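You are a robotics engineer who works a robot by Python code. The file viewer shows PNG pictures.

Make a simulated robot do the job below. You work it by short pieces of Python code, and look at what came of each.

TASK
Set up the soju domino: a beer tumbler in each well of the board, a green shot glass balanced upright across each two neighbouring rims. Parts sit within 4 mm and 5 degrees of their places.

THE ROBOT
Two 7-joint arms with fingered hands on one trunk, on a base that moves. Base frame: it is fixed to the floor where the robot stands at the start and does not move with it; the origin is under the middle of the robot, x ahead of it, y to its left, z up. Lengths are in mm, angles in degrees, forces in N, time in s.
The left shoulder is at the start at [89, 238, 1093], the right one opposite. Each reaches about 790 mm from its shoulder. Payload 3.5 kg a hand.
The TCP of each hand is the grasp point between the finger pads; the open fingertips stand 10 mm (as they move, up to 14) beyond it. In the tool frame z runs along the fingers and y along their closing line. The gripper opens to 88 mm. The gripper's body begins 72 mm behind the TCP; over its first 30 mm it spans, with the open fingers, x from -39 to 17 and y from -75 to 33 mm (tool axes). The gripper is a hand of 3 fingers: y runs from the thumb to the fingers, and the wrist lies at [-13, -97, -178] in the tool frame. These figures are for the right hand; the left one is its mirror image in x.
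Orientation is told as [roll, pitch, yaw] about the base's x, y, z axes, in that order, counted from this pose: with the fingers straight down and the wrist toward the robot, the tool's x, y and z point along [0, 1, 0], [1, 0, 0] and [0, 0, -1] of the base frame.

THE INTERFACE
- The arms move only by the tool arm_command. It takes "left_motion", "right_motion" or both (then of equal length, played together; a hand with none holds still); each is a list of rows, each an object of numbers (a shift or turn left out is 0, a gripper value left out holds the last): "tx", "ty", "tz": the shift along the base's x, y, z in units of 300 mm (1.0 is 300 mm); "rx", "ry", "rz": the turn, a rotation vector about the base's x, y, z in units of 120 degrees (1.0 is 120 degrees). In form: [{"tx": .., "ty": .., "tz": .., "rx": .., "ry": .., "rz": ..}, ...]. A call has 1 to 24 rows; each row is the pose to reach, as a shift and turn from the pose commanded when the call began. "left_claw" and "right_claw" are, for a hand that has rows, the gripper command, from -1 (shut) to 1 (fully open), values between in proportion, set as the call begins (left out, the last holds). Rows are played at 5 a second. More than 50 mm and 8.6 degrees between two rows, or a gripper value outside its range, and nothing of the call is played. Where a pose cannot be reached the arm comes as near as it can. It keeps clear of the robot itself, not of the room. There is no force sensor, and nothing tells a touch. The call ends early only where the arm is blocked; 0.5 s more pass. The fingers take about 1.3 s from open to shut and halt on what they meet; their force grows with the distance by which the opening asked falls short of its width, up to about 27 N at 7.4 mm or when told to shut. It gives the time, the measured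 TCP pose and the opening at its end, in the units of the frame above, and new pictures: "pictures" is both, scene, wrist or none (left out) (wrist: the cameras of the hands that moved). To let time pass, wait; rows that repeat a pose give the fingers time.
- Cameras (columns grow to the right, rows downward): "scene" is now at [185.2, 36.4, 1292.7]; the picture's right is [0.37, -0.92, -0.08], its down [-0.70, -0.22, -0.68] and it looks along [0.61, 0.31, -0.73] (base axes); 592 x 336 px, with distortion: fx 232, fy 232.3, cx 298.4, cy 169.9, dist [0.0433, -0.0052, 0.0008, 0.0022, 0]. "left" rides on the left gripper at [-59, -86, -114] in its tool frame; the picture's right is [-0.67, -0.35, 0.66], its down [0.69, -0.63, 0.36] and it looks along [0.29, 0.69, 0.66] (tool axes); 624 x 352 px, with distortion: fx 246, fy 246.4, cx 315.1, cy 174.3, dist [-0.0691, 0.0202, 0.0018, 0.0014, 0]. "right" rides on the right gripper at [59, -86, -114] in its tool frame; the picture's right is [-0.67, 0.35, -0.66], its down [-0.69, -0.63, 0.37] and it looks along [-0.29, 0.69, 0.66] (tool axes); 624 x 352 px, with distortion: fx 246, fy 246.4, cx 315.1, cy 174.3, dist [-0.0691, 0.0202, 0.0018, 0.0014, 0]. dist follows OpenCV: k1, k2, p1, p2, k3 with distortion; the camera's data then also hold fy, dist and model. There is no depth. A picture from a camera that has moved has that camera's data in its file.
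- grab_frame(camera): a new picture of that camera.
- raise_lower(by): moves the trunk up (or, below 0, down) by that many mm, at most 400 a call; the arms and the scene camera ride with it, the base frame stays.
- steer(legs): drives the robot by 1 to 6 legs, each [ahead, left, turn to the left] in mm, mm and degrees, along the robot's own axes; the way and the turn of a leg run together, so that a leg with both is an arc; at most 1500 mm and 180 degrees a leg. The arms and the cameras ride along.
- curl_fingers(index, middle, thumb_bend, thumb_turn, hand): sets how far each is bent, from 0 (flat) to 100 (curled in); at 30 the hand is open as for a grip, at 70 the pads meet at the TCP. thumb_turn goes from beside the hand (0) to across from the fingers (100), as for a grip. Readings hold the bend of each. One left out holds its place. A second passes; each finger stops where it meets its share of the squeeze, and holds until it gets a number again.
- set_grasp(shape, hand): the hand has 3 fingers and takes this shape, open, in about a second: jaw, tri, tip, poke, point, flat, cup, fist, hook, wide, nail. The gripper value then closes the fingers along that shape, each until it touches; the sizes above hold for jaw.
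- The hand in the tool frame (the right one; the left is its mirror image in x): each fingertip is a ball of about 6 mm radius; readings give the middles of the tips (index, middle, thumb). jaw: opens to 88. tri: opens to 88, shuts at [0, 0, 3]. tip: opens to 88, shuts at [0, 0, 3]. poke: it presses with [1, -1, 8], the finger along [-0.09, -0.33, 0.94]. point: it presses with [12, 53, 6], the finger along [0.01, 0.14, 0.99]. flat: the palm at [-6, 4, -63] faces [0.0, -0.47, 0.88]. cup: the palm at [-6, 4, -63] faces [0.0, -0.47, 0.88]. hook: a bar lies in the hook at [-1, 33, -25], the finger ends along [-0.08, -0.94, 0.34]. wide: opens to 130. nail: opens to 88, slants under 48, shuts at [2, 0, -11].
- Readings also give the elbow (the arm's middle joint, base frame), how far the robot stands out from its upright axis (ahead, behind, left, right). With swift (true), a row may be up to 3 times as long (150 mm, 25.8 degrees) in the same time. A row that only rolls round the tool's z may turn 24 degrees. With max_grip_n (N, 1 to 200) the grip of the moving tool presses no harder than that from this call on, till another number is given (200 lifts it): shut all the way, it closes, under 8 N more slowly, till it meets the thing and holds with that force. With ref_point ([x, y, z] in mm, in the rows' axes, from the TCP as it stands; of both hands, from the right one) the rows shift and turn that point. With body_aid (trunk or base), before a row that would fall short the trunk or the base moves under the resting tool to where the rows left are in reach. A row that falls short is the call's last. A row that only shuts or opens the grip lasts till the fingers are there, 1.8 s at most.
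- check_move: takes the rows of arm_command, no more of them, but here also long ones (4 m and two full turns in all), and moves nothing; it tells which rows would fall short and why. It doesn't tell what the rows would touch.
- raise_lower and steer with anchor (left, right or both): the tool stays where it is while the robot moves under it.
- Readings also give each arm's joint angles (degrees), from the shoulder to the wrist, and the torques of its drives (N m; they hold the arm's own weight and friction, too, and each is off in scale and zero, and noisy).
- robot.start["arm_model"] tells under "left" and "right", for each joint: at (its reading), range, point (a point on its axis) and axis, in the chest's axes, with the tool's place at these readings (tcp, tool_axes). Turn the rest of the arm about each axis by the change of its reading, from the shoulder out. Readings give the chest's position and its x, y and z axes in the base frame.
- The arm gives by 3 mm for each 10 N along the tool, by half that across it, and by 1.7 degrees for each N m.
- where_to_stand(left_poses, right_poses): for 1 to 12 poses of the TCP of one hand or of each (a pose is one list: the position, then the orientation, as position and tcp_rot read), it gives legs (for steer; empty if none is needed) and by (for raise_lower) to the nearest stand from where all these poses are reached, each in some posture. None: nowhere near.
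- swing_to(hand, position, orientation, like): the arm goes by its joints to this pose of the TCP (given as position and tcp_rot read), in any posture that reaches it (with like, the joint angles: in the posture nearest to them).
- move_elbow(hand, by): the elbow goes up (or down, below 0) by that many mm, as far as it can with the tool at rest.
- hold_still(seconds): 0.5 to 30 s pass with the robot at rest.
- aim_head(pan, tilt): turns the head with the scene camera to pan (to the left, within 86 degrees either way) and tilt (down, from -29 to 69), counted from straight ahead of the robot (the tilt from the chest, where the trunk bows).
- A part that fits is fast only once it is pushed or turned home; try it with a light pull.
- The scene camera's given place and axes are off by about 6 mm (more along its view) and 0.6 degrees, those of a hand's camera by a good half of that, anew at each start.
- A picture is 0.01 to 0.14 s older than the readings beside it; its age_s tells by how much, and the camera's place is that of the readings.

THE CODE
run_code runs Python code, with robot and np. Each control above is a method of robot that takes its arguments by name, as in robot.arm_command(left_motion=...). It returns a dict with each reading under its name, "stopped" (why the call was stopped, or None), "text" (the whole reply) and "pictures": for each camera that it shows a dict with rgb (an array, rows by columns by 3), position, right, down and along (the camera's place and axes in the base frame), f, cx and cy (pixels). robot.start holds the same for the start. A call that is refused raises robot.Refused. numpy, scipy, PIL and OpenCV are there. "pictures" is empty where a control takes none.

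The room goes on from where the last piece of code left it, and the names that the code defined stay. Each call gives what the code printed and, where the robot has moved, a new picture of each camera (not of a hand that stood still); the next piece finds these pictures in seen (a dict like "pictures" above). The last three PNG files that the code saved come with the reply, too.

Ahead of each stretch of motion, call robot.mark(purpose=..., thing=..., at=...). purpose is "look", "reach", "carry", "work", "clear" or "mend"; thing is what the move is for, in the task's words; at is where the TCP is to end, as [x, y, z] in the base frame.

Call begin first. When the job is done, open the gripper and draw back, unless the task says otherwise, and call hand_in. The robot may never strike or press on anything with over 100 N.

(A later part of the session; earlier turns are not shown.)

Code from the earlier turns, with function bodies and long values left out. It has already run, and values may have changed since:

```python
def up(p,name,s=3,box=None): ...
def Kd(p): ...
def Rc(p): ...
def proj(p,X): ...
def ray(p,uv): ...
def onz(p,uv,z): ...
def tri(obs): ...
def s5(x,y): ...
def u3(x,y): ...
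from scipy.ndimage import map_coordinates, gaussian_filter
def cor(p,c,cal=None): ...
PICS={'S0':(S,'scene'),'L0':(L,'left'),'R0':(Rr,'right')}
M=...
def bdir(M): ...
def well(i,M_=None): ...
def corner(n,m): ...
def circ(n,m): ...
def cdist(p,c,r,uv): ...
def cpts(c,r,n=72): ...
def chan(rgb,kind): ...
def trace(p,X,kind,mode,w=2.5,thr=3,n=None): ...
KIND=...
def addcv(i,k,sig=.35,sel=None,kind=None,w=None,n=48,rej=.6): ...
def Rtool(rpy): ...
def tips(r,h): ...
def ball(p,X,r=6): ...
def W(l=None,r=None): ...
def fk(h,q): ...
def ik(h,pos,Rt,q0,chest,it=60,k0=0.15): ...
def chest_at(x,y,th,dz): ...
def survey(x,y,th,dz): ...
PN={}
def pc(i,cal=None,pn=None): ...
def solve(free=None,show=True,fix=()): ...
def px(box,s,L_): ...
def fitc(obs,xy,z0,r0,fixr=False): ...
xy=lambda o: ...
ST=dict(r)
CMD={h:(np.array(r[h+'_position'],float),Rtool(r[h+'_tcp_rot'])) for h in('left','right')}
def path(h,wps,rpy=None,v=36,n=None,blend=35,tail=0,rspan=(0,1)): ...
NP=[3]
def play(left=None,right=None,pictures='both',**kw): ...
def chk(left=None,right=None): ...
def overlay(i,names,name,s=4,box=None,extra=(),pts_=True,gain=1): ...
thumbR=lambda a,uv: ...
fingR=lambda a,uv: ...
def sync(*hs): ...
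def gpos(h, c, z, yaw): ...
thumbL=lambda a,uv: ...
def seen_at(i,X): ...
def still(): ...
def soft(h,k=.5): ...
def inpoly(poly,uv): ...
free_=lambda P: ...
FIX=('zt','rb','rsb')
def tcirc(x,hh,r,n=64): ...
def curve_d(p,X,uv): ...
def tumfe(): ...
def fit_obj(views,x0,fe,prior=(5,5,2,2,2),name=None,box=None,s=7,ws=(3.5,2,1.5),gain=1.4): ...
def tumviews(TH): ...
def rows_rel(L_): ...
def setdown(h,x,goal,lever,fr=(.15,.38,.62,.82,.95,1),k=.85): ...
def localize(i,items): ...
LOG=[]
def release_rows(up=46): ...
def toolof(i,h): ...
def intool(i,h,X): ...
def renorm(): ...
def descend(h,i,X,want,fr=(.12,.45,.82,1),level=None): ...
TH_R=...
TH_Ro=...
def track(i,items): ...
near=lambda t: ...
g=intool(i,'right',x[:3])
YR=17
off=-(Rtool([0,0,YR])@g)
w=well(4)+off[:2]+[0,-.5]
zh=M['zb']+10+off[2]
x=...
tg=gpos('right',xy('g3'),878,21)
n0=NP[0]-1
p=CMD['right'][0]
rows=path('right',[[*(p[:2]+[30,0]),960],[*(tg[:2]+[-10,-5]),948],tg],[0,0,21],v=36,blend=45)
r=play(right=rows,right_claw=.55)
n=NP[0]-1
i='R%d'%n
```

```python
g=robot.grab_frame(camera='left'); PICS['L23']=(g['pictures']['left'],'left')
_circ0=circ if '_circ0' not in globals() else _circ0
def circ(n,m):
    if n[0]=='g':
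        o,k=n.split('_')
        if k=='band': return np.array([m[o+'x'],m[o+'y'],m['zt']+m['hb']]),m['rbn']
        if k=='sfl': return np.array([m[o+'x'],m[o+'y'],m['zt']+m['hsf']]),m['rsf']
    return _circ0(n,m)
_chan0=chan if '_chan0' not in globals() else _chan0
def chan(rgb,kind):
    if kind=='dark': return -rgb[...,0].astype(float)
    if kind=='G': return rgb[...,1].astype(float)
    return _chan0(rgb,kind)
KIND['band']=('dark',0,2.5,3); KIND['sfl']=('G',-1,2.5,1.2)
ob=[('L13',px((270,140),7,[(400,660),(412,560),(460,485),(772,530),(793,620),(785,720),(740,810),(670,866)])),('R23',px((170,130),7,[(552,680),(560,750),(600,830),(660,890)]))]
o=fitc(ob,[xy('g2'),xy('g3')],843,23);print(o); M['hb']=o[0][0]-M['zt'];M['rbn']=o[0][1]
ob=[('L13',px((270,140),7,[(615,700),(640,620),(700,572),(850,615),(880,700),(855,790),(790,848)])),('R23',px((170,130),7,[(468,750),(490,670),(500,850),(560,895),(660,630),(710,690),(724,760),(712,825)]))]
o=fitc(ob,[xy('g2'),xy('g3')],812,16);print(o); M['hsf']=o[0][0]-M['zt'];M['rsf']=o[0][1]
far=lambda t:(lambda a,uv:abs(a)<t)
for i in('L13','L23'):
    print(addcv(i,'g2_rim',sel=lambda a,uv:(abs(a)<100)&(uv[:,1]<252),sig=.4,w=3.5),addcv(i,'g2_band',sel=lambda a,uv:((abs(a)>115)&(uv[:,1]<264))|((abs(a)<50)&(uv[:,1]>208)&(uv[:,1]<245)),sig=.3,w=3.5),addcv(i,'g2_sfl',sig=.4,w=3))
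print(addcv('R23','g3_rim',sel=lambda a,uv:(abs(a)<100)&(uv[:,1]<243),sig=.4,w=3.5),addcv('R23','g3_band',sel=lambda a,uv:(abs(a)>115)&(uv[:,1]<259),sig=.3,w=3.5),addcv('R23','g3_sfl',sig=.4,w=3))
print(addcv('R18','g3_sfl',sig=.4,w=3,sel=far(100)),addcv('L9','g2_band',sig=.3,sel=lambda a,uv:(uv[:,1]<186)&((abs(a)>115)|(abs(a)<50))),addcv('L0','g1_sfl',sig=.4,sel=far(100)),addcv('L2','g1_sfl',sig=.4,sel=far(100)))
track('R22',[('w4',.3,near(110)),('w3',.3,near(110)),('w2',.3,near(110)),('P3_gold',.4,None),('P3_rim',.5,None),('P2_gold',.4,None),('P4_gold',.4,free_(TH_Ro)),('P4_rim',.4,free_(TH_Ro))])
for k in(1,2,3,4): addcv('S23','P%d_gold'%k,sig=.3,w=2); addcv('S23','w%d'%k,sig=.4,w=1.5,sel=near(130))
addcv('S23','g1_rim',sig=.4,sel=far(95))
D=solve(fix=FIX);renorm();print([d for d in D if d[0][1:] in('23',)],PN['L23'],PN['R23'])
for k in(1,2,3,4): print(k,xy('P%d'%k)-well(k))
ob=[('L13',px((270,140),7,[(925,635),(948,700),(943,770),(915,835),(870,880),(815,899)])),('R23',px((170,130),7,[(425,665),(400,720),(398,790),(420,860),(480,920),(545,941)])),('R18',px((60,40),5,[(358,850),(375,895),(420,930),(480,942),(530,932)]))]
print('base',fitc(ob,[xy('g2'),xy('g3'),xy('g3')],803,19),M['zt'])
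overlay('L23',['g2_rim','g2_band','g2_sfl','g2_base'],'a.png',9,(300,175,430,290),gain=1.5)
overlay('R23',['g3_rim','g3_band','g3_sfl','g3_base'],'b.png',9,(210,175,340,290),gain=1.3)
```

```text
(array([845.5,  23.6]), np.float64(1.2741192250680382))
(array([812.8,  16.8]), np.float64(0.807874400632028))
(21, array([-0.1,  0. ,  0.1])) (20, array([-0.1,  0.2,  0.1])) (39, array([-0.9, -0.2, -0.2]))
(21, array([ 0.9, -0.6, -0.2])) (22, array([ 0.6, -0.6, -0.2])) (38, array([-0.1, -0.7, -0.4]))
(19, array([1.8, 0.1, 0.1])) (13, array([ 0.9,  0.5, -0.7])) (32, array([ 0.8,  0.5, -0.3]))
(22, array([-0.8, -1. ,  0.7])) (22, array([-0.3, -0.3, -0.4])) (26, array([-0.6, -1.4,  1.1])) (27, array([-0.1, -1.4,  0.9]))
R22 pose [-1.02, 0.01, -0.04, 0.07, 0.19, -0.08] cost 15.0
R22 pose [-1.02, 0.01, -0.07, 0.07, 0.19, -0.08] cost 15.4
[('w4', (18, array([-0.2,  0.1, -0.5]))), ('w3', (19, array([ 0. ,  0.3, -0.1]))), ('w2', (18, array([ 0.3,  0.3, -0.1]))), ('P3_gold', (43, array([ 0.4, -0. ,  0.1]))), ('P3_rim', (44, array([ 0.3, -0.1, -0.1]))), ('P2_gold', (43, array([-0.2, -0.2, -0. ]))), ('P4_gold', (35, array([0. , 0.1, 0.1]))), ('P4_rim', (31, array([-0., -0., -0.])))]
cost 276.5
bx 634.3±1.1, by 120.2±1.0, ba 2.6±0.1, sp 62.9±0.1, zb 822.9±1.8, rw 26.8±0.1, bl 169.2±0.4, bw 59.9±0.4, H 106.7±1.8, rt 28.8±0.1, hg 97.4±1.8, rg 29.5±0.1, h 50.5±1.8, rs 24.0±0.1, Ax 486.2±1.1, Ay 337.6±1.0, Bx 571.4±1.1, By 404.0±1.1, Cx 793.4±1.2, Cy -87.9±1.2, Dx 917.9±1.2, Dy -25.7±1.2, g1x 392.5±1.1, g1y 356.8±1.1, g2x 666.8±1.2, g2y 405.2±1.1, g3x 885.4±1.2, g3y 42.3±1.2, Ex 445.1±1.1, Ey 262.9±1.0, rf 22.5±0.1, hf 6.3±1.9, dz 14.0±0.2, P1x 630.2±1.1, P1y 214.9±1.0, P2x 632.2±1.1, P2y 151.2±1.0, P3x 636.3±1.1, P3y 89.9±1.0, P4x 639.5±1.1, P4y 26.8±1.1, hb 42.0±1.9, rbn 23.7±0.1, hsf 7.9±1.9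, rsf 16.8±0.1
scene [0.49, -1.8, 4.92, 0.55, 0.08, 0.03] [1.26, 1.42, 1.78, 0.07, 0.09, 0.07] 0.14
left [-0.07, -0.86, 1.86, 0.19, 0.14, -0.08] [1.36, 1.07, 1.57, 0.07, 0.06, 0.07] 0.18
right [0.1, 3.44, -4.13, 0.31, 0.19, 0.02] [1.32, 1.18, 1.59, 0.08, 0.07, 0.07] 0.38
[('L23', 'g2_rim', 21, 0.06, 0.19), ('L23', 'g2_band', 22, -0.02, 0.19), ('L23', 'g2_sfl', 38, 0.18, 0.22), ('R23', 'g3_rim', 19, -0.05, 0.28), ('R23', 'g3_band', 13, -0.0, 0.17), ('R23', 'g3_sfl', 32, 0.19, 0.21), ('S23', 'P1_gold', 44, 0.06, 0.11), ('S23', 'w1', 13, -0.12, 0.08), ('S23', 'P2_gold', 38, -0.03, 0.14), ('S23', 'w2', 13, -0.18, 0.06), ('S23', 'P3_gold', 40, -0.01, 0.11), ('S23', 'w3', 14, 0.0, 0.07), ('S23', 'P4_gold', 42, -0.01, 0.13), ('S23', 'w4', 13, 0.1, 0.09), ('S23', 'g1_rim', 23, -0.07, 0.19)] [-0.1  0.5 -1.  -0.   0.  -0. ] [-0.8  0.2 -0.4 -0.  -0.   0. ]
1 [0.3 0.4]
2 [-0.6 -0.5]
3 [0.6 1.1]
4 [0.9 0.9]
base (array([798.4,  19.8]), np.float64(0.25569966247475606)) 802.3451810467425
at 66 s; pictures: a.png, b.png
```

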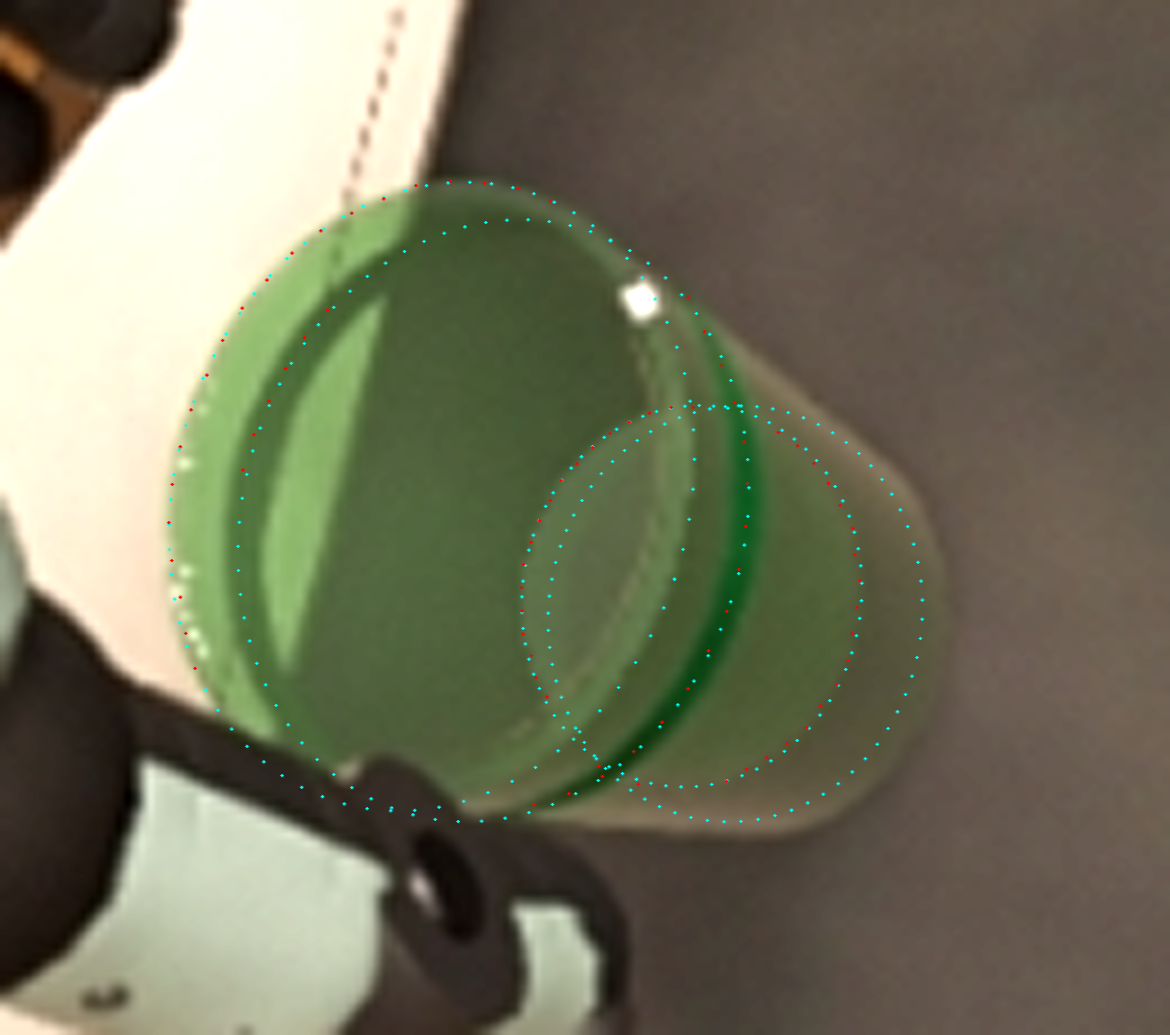

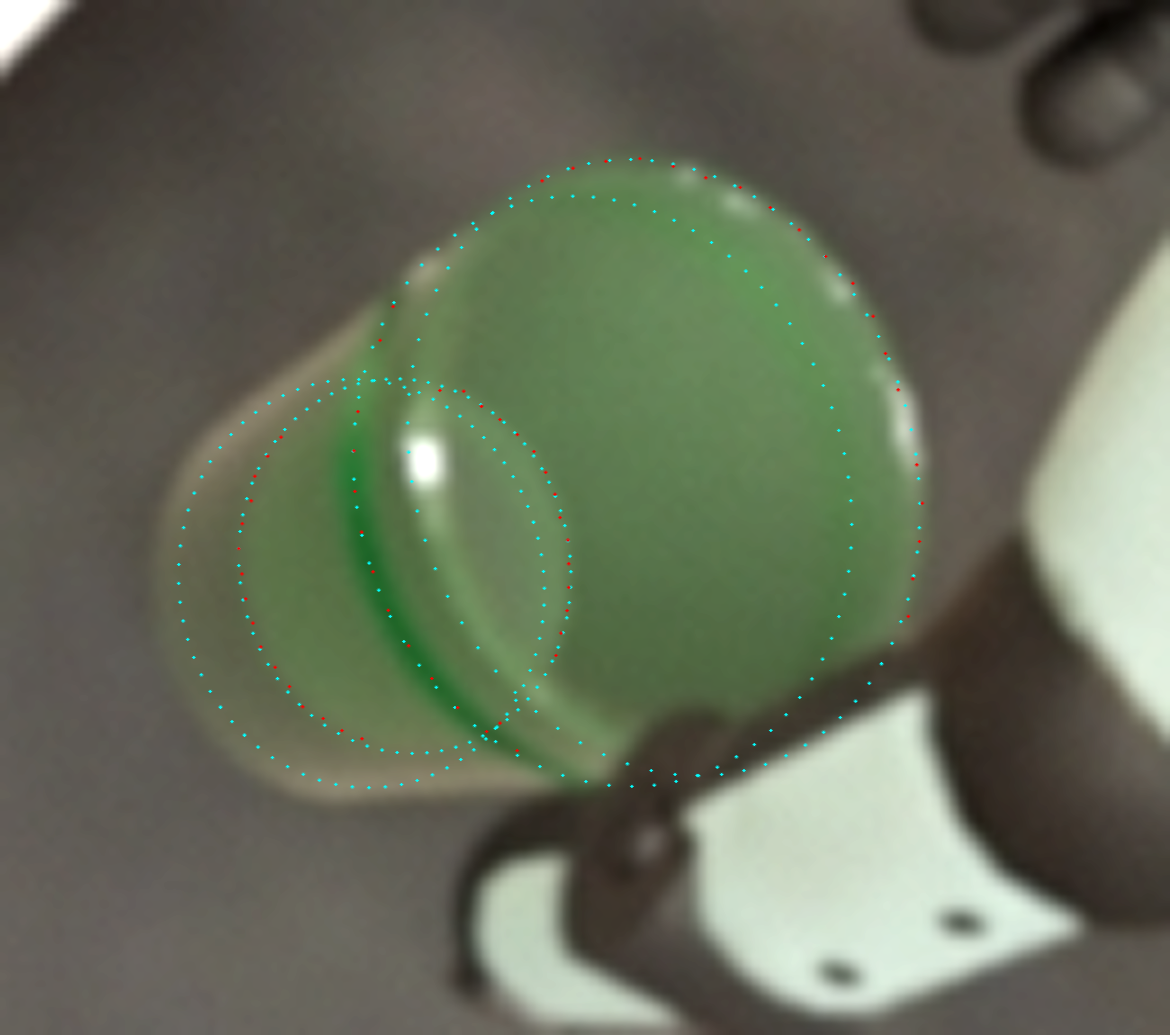

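```python
def ortho(i,xs,ys,z):
    p=pc(i); X,Y=np.meshgrid(xs,ys); q=proj(p,np.c_[X.ravel(),Y.ravel(),np.full(X.size,z)])
    im=np.log(chan(p['rgb'],'lum')+5); o=map_coordinates(im,[q[:,1],q[:,0]],order=1,cval=np.nan).reshape(X.shape); return o
def sweep(a,b,x0,x1,y0,y1):
    xs=np.arange(x0,x1,1.);ys=np.arange(y0,y1,1.);zs=np.arange(790,812,.5);c=[]
    for z in zs:
        A,B=[ortho(i,xs,ys,z) for i in(a,b)]
        if np.isnan(A).any() or np.isnan(B).any(): print(a,b,'out of view');return
        A,B=[gaussian_filter(u,1.5)-gaussian_filter(u,7) for u in(A,B)]; c.append(np.corrcoef(A[6:-6,6:-6].ravel(),B[6:-6,6:-6].ravel())[0,1])
    k=np.argmax(c);print(a,b,zs[k],round(c[k],2))
sweep('L3','L4',460,550,130,220);sweep('L3','L5',460,550,130,220);sweep('L4','L7',490,550,110,220);sweep('L9','L3',490,550,300,360);sweep('L9','L11',500,555,240,300)
sweep('R13','R18',790,850,-30,20);sweep('R14','R18',790,850,-30,20);sweep('R13','R23',790,850,-30,20);sweep('R2','R13',720,800,-30,60);sweep('R16','R20',500,560,60,200);sweep('R16','L7',500,560,60,200)
print(M['zt'],M['zb'])
```

```text
L3 L4 out of view
L3 L5 out of view
L4 L7 out of view
L9 L3 796.0 0.43
L9 L11 out of view
R13 R18 out of view
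R14 R18 out of view
R13 R23 out of view
R2 R13 798.0 0.87
R16 R20 out of view
R16 L7 out of view
802.3451810467425 822.8999129699947
at 66 s; pictures: none, as the robot has not moved
```

```python
from scipy.ndimage import binary_erosion
def sweep(a,b,x0,x1,y0,y1):
    xs=np.arange(x0,x1,1.);ys=np.arange(y0,y1,1.);zs=np.arange(788,812,.5);c=[]
    A,B=[ortho(i,xs,ys,800) for i in(a,b)]; ok=np.ones(A.shape,bool)
    for u in(A,B):
        m=np.nanmedian(u); v=np.nan_to_num(u,nan=0); gy,gx=np.gradient(gaussian_filter(v,1)); ok&=(abs(v-m)<.35)&(np.hypot(gx,gy)<.025)
    ok=binary_erosion(ok,iterations=14,border_value=0)
    if ok.sum()<300: print(a,b,'few',ok.sum());return
    for z in zs:
        A,B=[np.nan_to_num(ortho(i,xs,ys,z),nan=4) for i in(a,b)]
        A,B=[gaussian_filter(u,1.5)-gaussian_filter(u,5) for u in(A,B)]; c.append(np.corrcoef(A[ok],B[ok])[0,1])
    k=np.argmax(c);print(a,b,zs[k],round(c[k],2),round(min(c[max(k-6,0)],c[min(k+6,len(c)-1)]),2),ok.sum())
for a,b in(('L3','L4'),('L3','L5'),('L4','L7'),('L5','L7'),('L5','L11'),('L9','L11'),('L9','L3'),('R16','R20'),('R16','L7'),('R20','L5')): sweep(a,b,430,560,60,360)
for a,b in(('R13','R18'),('R14','R18'),('R13','R23'),('R14','R23'),('R2','R13'),('R2','R14'),('L7','R14')): sweep(a,b,705,860,-60,110)
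```

```text
L3 L4 798.0 0.5 0.48 5197
L3 L5 798.5 0.46 0.43 5512
L4 L7 few 0
L5 L7 few 0
L5 L11 few 135
L9 L11 few 0
L9 L3 795.5 0.3 0.28 2814
R16 R20 802.0 0.96 0.95 329
R16 L7 few 0
R20 L5 799.0 0.27 0.1 582
R13 R18 797.5 0.37 0.32 3862
R14 R18 798.5 0.51 0.42 4331
R13 R23 799.5 0.46 0.39 4032
R14 R23 799.0 0.43 0.34 4067
R2 R13 800.0 0.82 0.8 15266
R2 R14 799.5 0.88 0.85 15231
L7 R14 799.0 0.84 0.71 12990
at 66 s; pictures: none, as the robot has not moved
```

```python
ZT=799.
def shotfe():
    d=M['zt']-ZT
    return {'rim':(M['h']+d,M['rs'],KIND['grim'],.4),'band':(M['hb']+d,M['rbn'],KIND['band'],.3),'sfl':(M['hsf']+d,M['rsf'],KIND['sfl'],.35),'base':(0,19.9,('blue',-1,2,1.),.5)}
print(shotfe(),intool('L23','left',circ('g2_rim',M)[0]),ST['left_position'],CMD['left'][0])
soft('left')
robot.mark(purpose='reach',thing='green shot glass',at=gpos('left',xy('g2'),840,-20).tolist())
r=play(descend('left','L23',circ('g2_rim',M)[0],[1.5,.3,-13]),pictures='wrist'); n0=NP[0]-1
r=play(still(),left_claw=-1,max_grip_n=9,pictures='wrist'); LOG.append(r); n=NP[0]-1; i='L%d'%n
print(r['left_fingertips'],r['left_bend'])
overlay('L%d'%n0,['g2_rim','g2_band','g2_sfl'],'a.png',8,(265,140,425,300),gain=1.5)
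overlay(i,['g2_rim','g2_band','g2_sfl'],'b.png',8,(265,140,425,300),gain=1.5)
```

```text
{'rim': (np.float64(54.1261105714746), np.float64(23.97074369538099), ('green', -1, 2.5, 2), 0.4), 'band': (np.float64(45.390822884803896), np.float64(23.675679298654497), ('dark', 0, 2.5, 3), 0.3), 'sfl': (np.float64(11.262445032790573), np.float64(16.833200224966177), ('G', -1, 2.5, 1.2), 0.35), 'base': (0, 19.9, ('blue', -1, 2, 1.0), 0.5)} [-0.6  0.7 27.4] [665.2, 405.2, 879.7] [666.2 404.3 880. ]
shift [ -0.2  -2.4 -40.4] turn [0. 0. 0.]
left pos [665.1, 402.4, 838.9] rot [-0.1, -0.2, -19.9] err [-0.4  0.  -0.6] w 66.4 q [64.0, 44.4, -25.4, 57.7, 99.3, -81.8, -13.5]
t 67.5 stopped None chest [208.9, -124.9, 1095.3]
pics 24 ['left']
left pos [665.0, 402.6, 838.9] rot [-0.1, -0.2, -19.9] err [-0.5  0.2 -0.6] w 38.5 q [64.0, 44.4, -25.4, 57.7, 99.3, -81.8, -13.4]
t 69.2 stopped None chest [208.9, -124.9, 1095.3]
pics 25 ['left']
[[-5.6, 23.3, 2.1], [10.2, 25.0, 2.5], [0.5, -28.0, 2.2]] [54.0, 53.0, 52.0, 100.0]
at 69 s; pictures: scene, left, a.png, b.png
```

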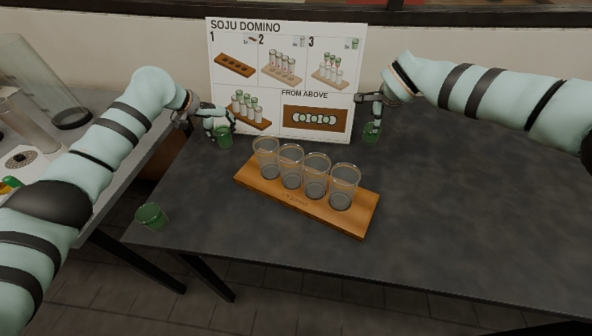

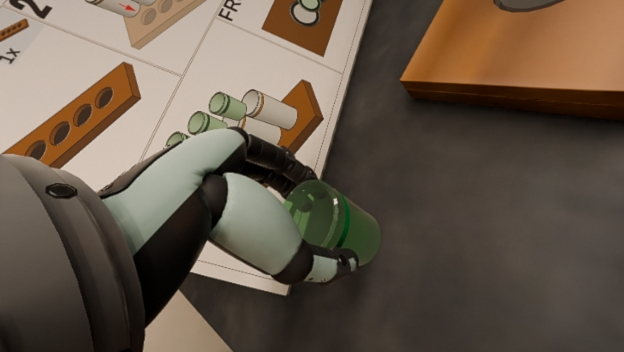

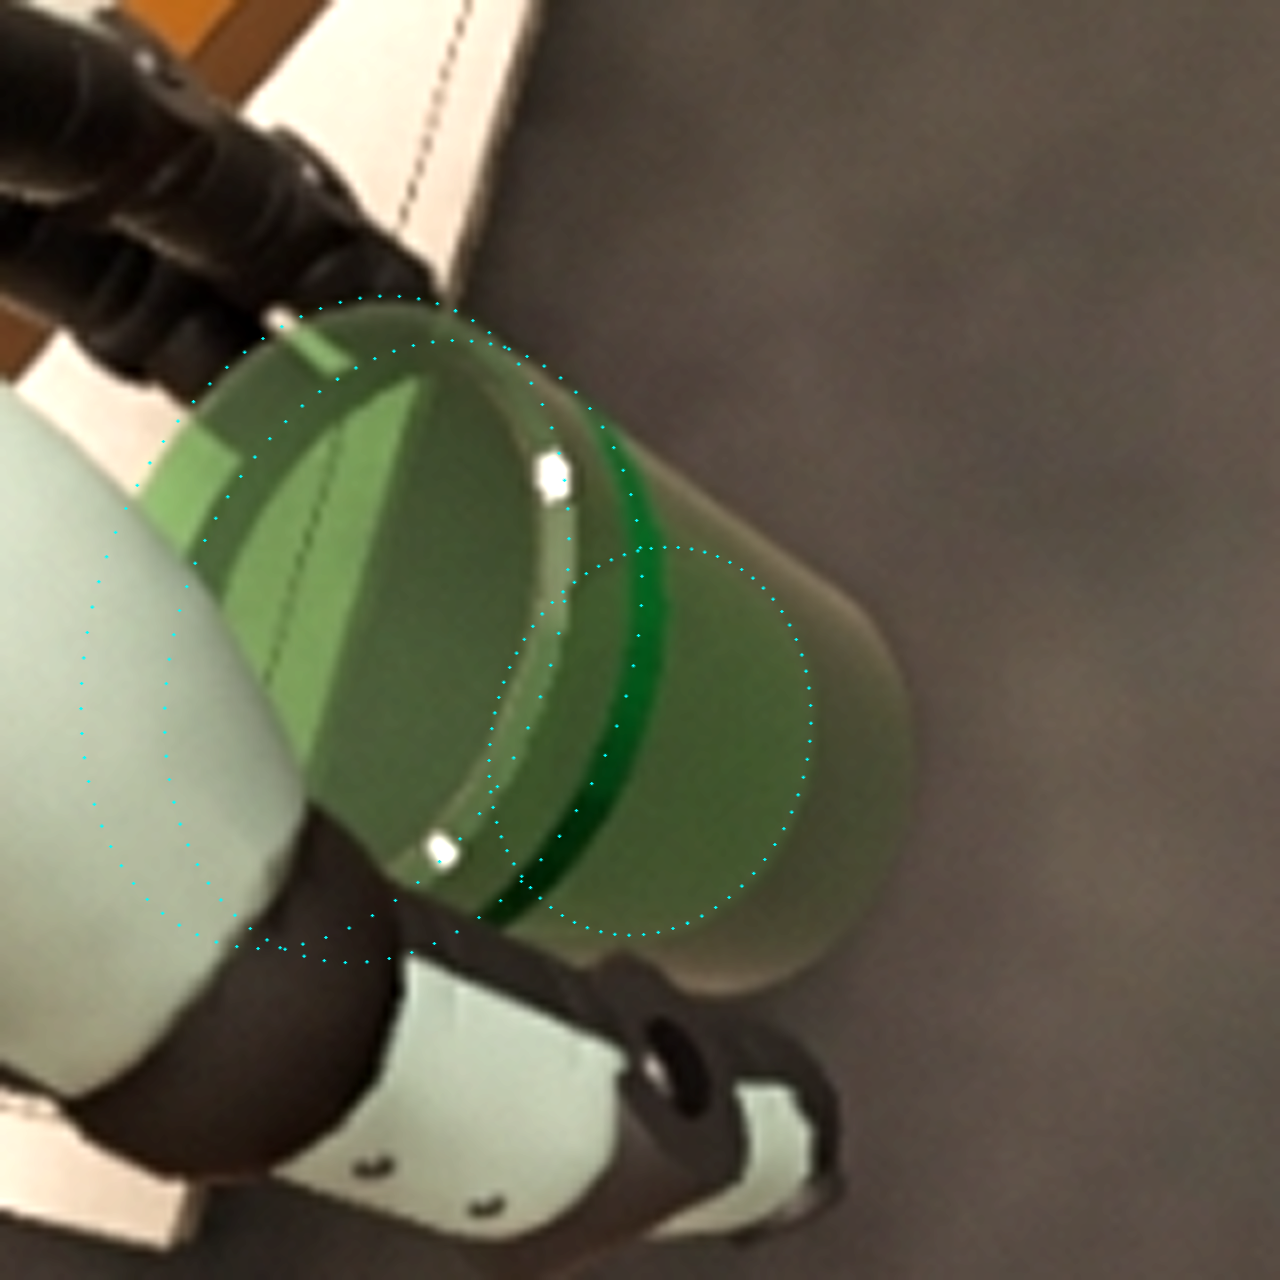

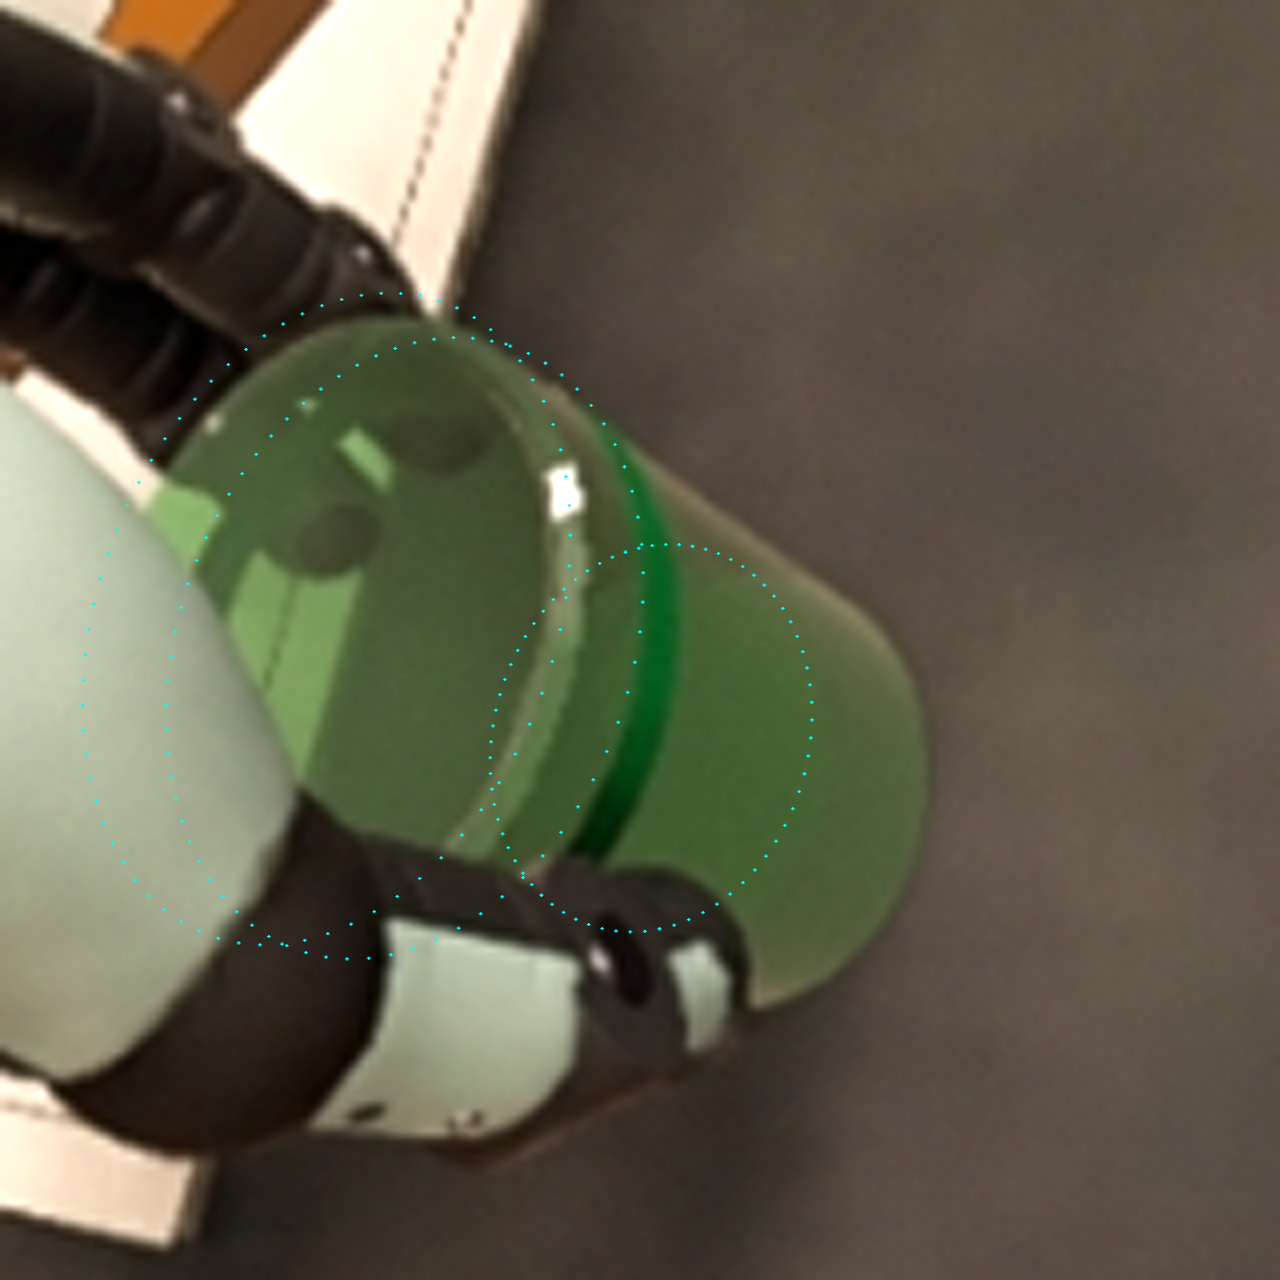

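```python
TH_Ls=px((265,140),8,[(-900,-900),(0,350),(170,500),(320,780),(380,820),(560,840),(700,860),(775,960),(770,1060),(500,1250),(-900,1500)])
TH_Lso=px((265,140),8,[(-900,-900),(0,350),(170,490),(330,790),(410,870),(600,940),(680,950),(860,1060),(860,1250),(-900,1500)])
def shotfe():
    d=M['zt']-ZT
    return {'rim':(M['h']+d,M['rs'],KIND['grim'],.5),'band':(M['hb']+d,M['rbn'],KIND['band'],.3),'sfl':(M['hsf']+d,M['rsf'],('green',-1,2,.8),.5),'base':(0,19.9,('green',-1,2,1.5),.4)}
def shotviews(TH):
    f=free_(TH); return {'rim':lambda a,uv:f(a,uv)&(abs(a)<85),'band':lambda a,uv:f(a,uv)&(abs(a)>120),'sfl':lambda a,uv:f(a,uv)&(abs(a)>110),'base':lambda a,uv:f(a,uv)&(abs(a)>115)}
x0_=fit_obj({'L24':shotviews(TH_Lso)},[*xy('g2'),ZT,0,0],shotfe(),prior=(3,3,1,.2,.2),name='a.png',box=(265,140,425,300),s=8,ws=(4,2.5,2))
x=fit_obj({'L25':shotviews(TH_Ls)},x0_+[-1,-.5,0,0,0],shotfe(),prior=(3,3,.7,2,2),name='b.png',box=(265,140,425,300),s=8,ws=(4,2.5,2))
g0=intool('L24','left',x0_[:3]); g=intool('L25','left',x[:3]); print(g0,g)
ZR=M['zt']+M['dz']+M['H']; mid=lambda k:(well(k)+well(k+1)+xy('P%d'%k)+xy('P%d'%(k+1)))/4
print(ZR,[mid(k) for k in(1,2,3)])
soft('left'); p=CMD['left'][0]; YL=-6
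off=-(Rtool([0,0,YL])@g); w=mid(2)+off[:2]; zh=ZR+9+off[2]
rows=path('left',[[*p[:2],p[2]+45],[*(p[:2]+[-12,-50]),zh+20],[*w,zh+20],[*w,zh]],[0,0,YL],v=30,blend=45,rspan=(.15,.85))
print(len(rows),w,zh); chk(rows)
```

```text
fit [666.33, 405.51, 798.77, 0.07, -0.05] sd [0.25, 0.17, 0.34, 0.19, 0.18] [('L24', 'rim', 13, -0.08, 0.18), ('L24', 'band', 17, -0.0, 0.51), ('L24', 'sfl', 25, 0.11, 0.23), ('L24', 'base', 18, -0.07, 0.22)]
fit [664.49, 405.99, 799.13, -0.55, -0.8] sd [0.27, 0.21, 0.44, 0.32, 0.43] [('L25', 'rim', 13, -0.01, 0.12), ('L25', 'band', 13, 0.03, 0.26), ('L25', 'sfl', 19, 0.07, 0.47), ('L25', 'base', 21, -0.03, 0.2)]
[ 2.1 -0.2 41.3] [ 1.7 -1.8 41.1]
923.2669252811033 [array([631.3, 183.1]), array([634.3, 120.4]), array([637.5,  57.9])]
18 [635.9 118.4] 973.3282488692688
every row is in reach
left fingertips at the last pose, as now bent (base frame): [[659.0, 111.0, 970.0], [662.0, 126.0, 970.0], [609.0, 121.0, 971.0]]
at 69 s; pictures: scene, a.png, b.png
```

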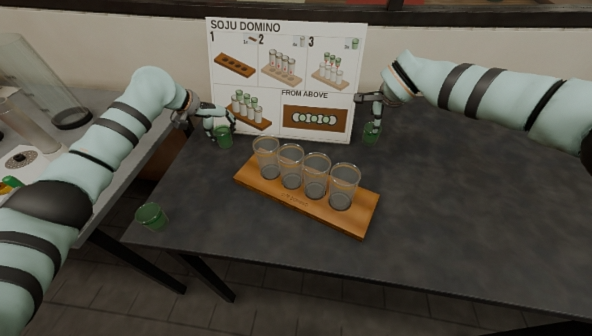

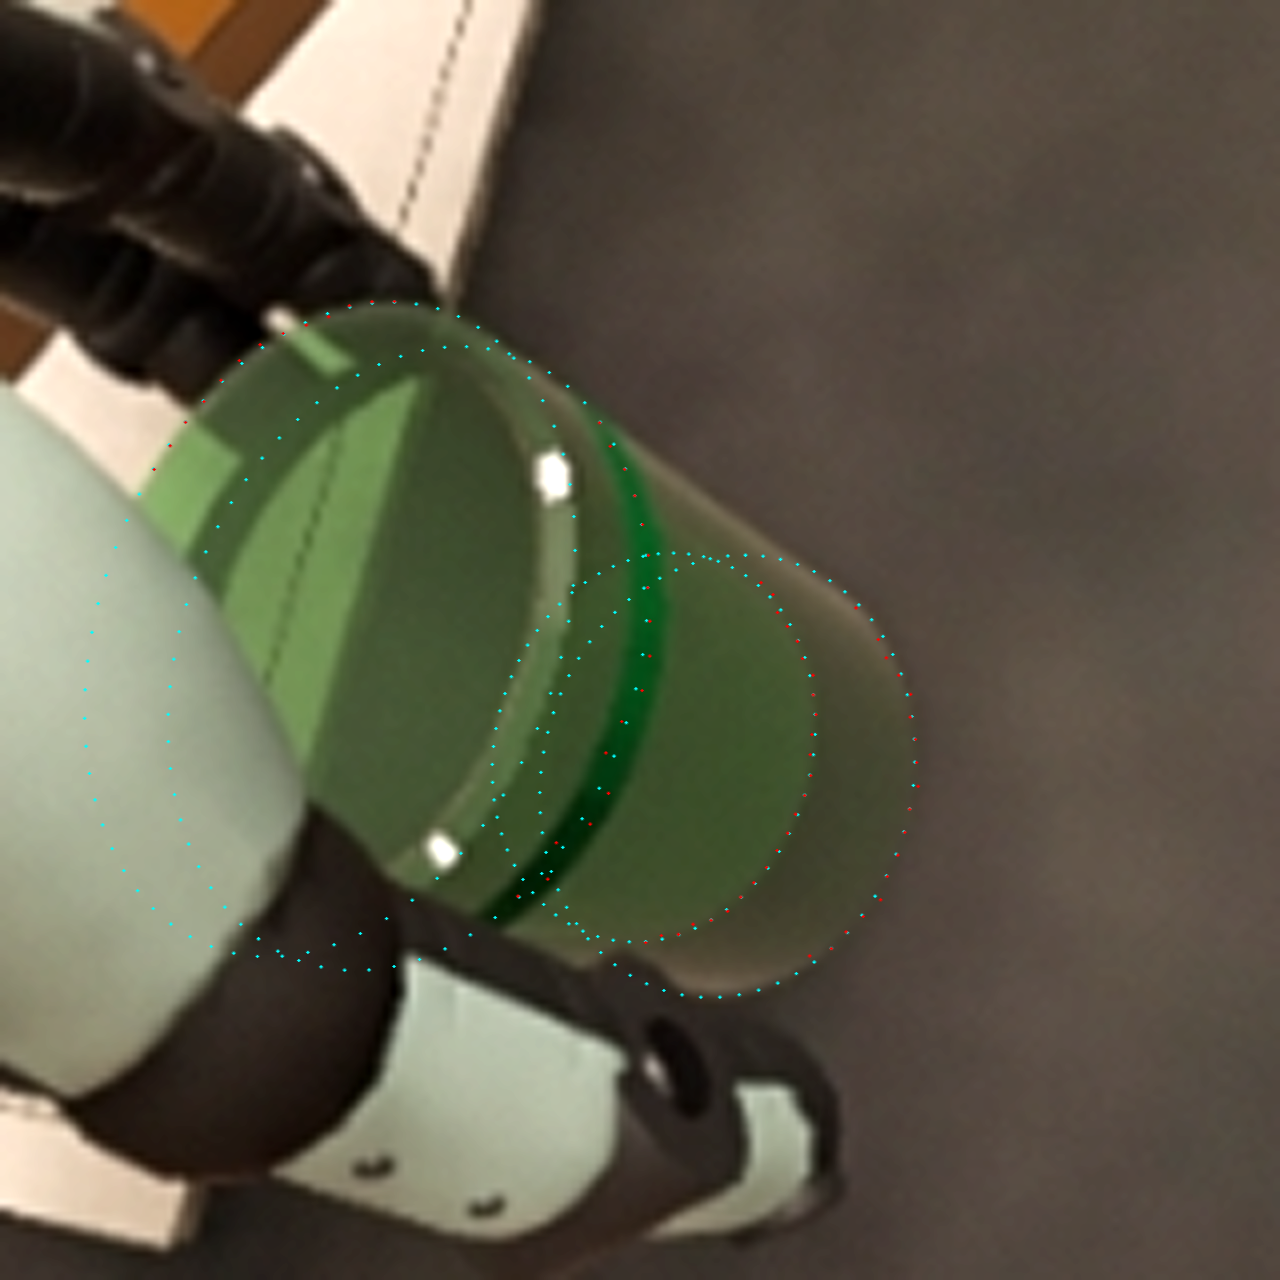

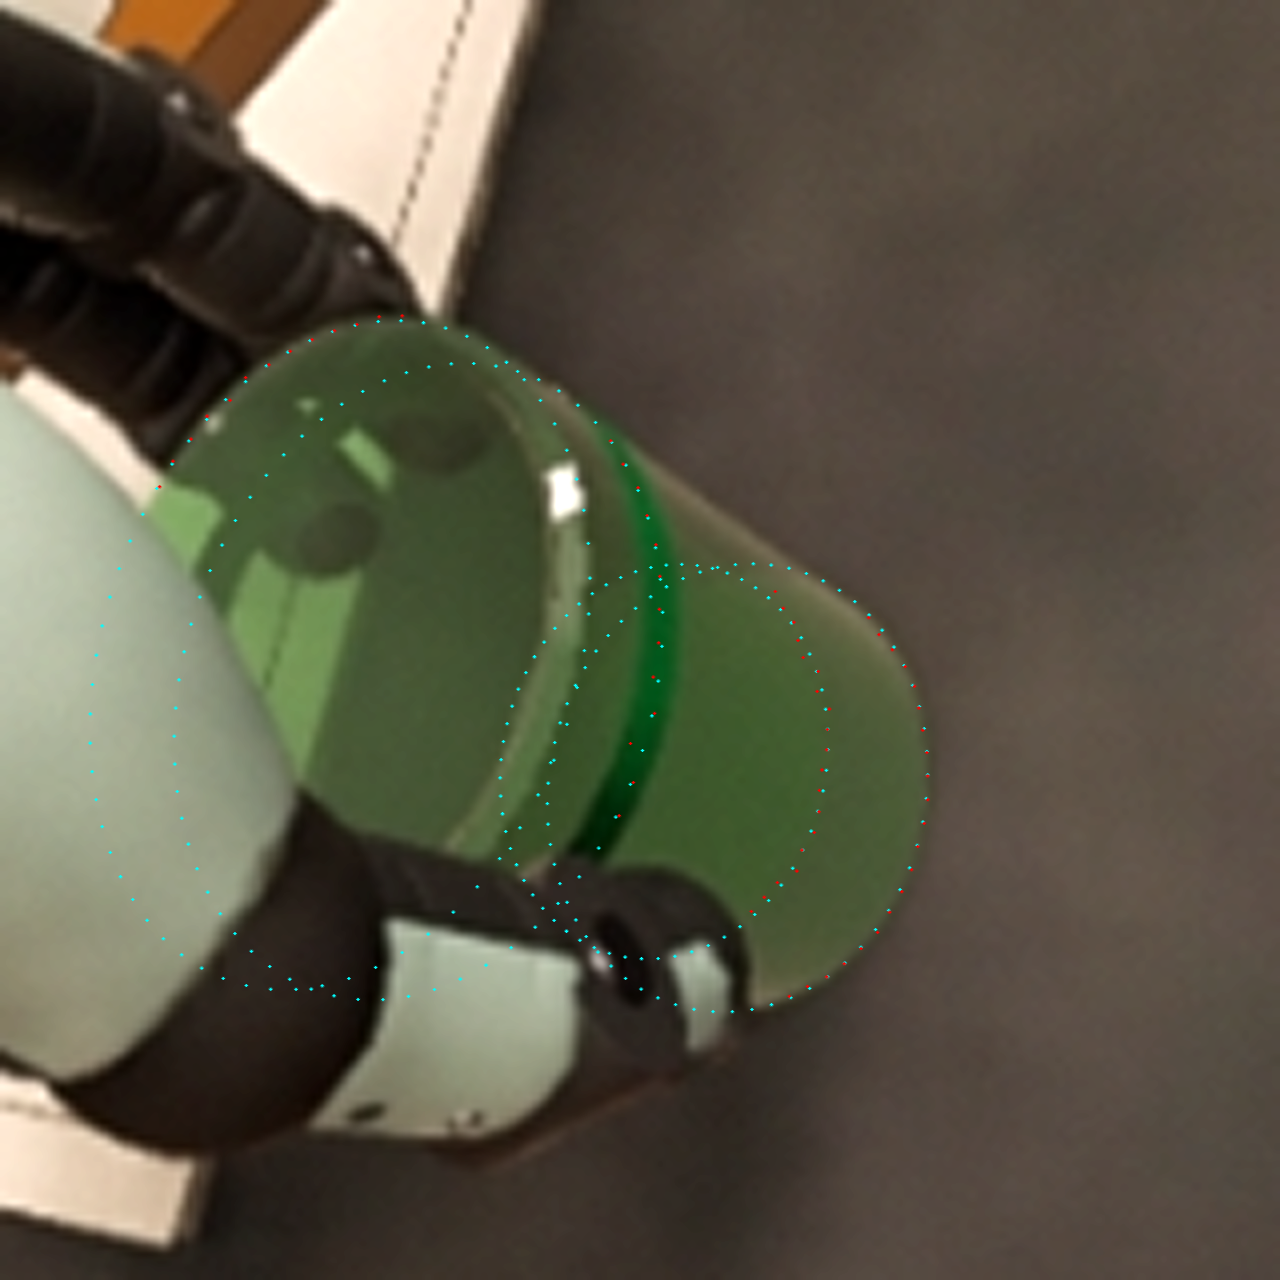

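```python
robot.mark(purpose='carry',thing='green shot glass',at=[*w.tolist(),float(zh-9)])
r=play(rows); LOG.append(r); n=NP[0]-1; i='L%d'%n
print(r['left_fingertips'],r['left_bend'],r['left_joint torques'])
PG=['P%d_%s'%(k,f) for k in(1,2,3,4) for f in('rim','gold')]
overlay(i,PG,'a.png',5,(270,50,600,340),gain=1.3)
overlay('S%d'%n,PG,'c.png',9,(230,80,390,240),gain=1.5)
```

```text
left pos [635.0, 117.6, 972.5] rot [0.0, -0.1, -6.2] err [-0.9 -0.8 -0.8] w 36.8 q [81.1, 43.5, -46.5, 110.5, 91.0, -101.9, 75.4]
t 73.2 stopped None chest [211.3, -125.0, 1094.7]
pics 26 ['scene', 'left']
[[-4.9, 23.7, 3.1], [8.9, 23.9, 3.3], [-0.4, -27.2, 1.6]] [54.0, 54.0, 53.0, 100.0] [12.91, 3.06, 6.77, 0.74, -0.22, 0.23, 0.09]
at 73 s; pictures: scene, left, a.png, c.png
```

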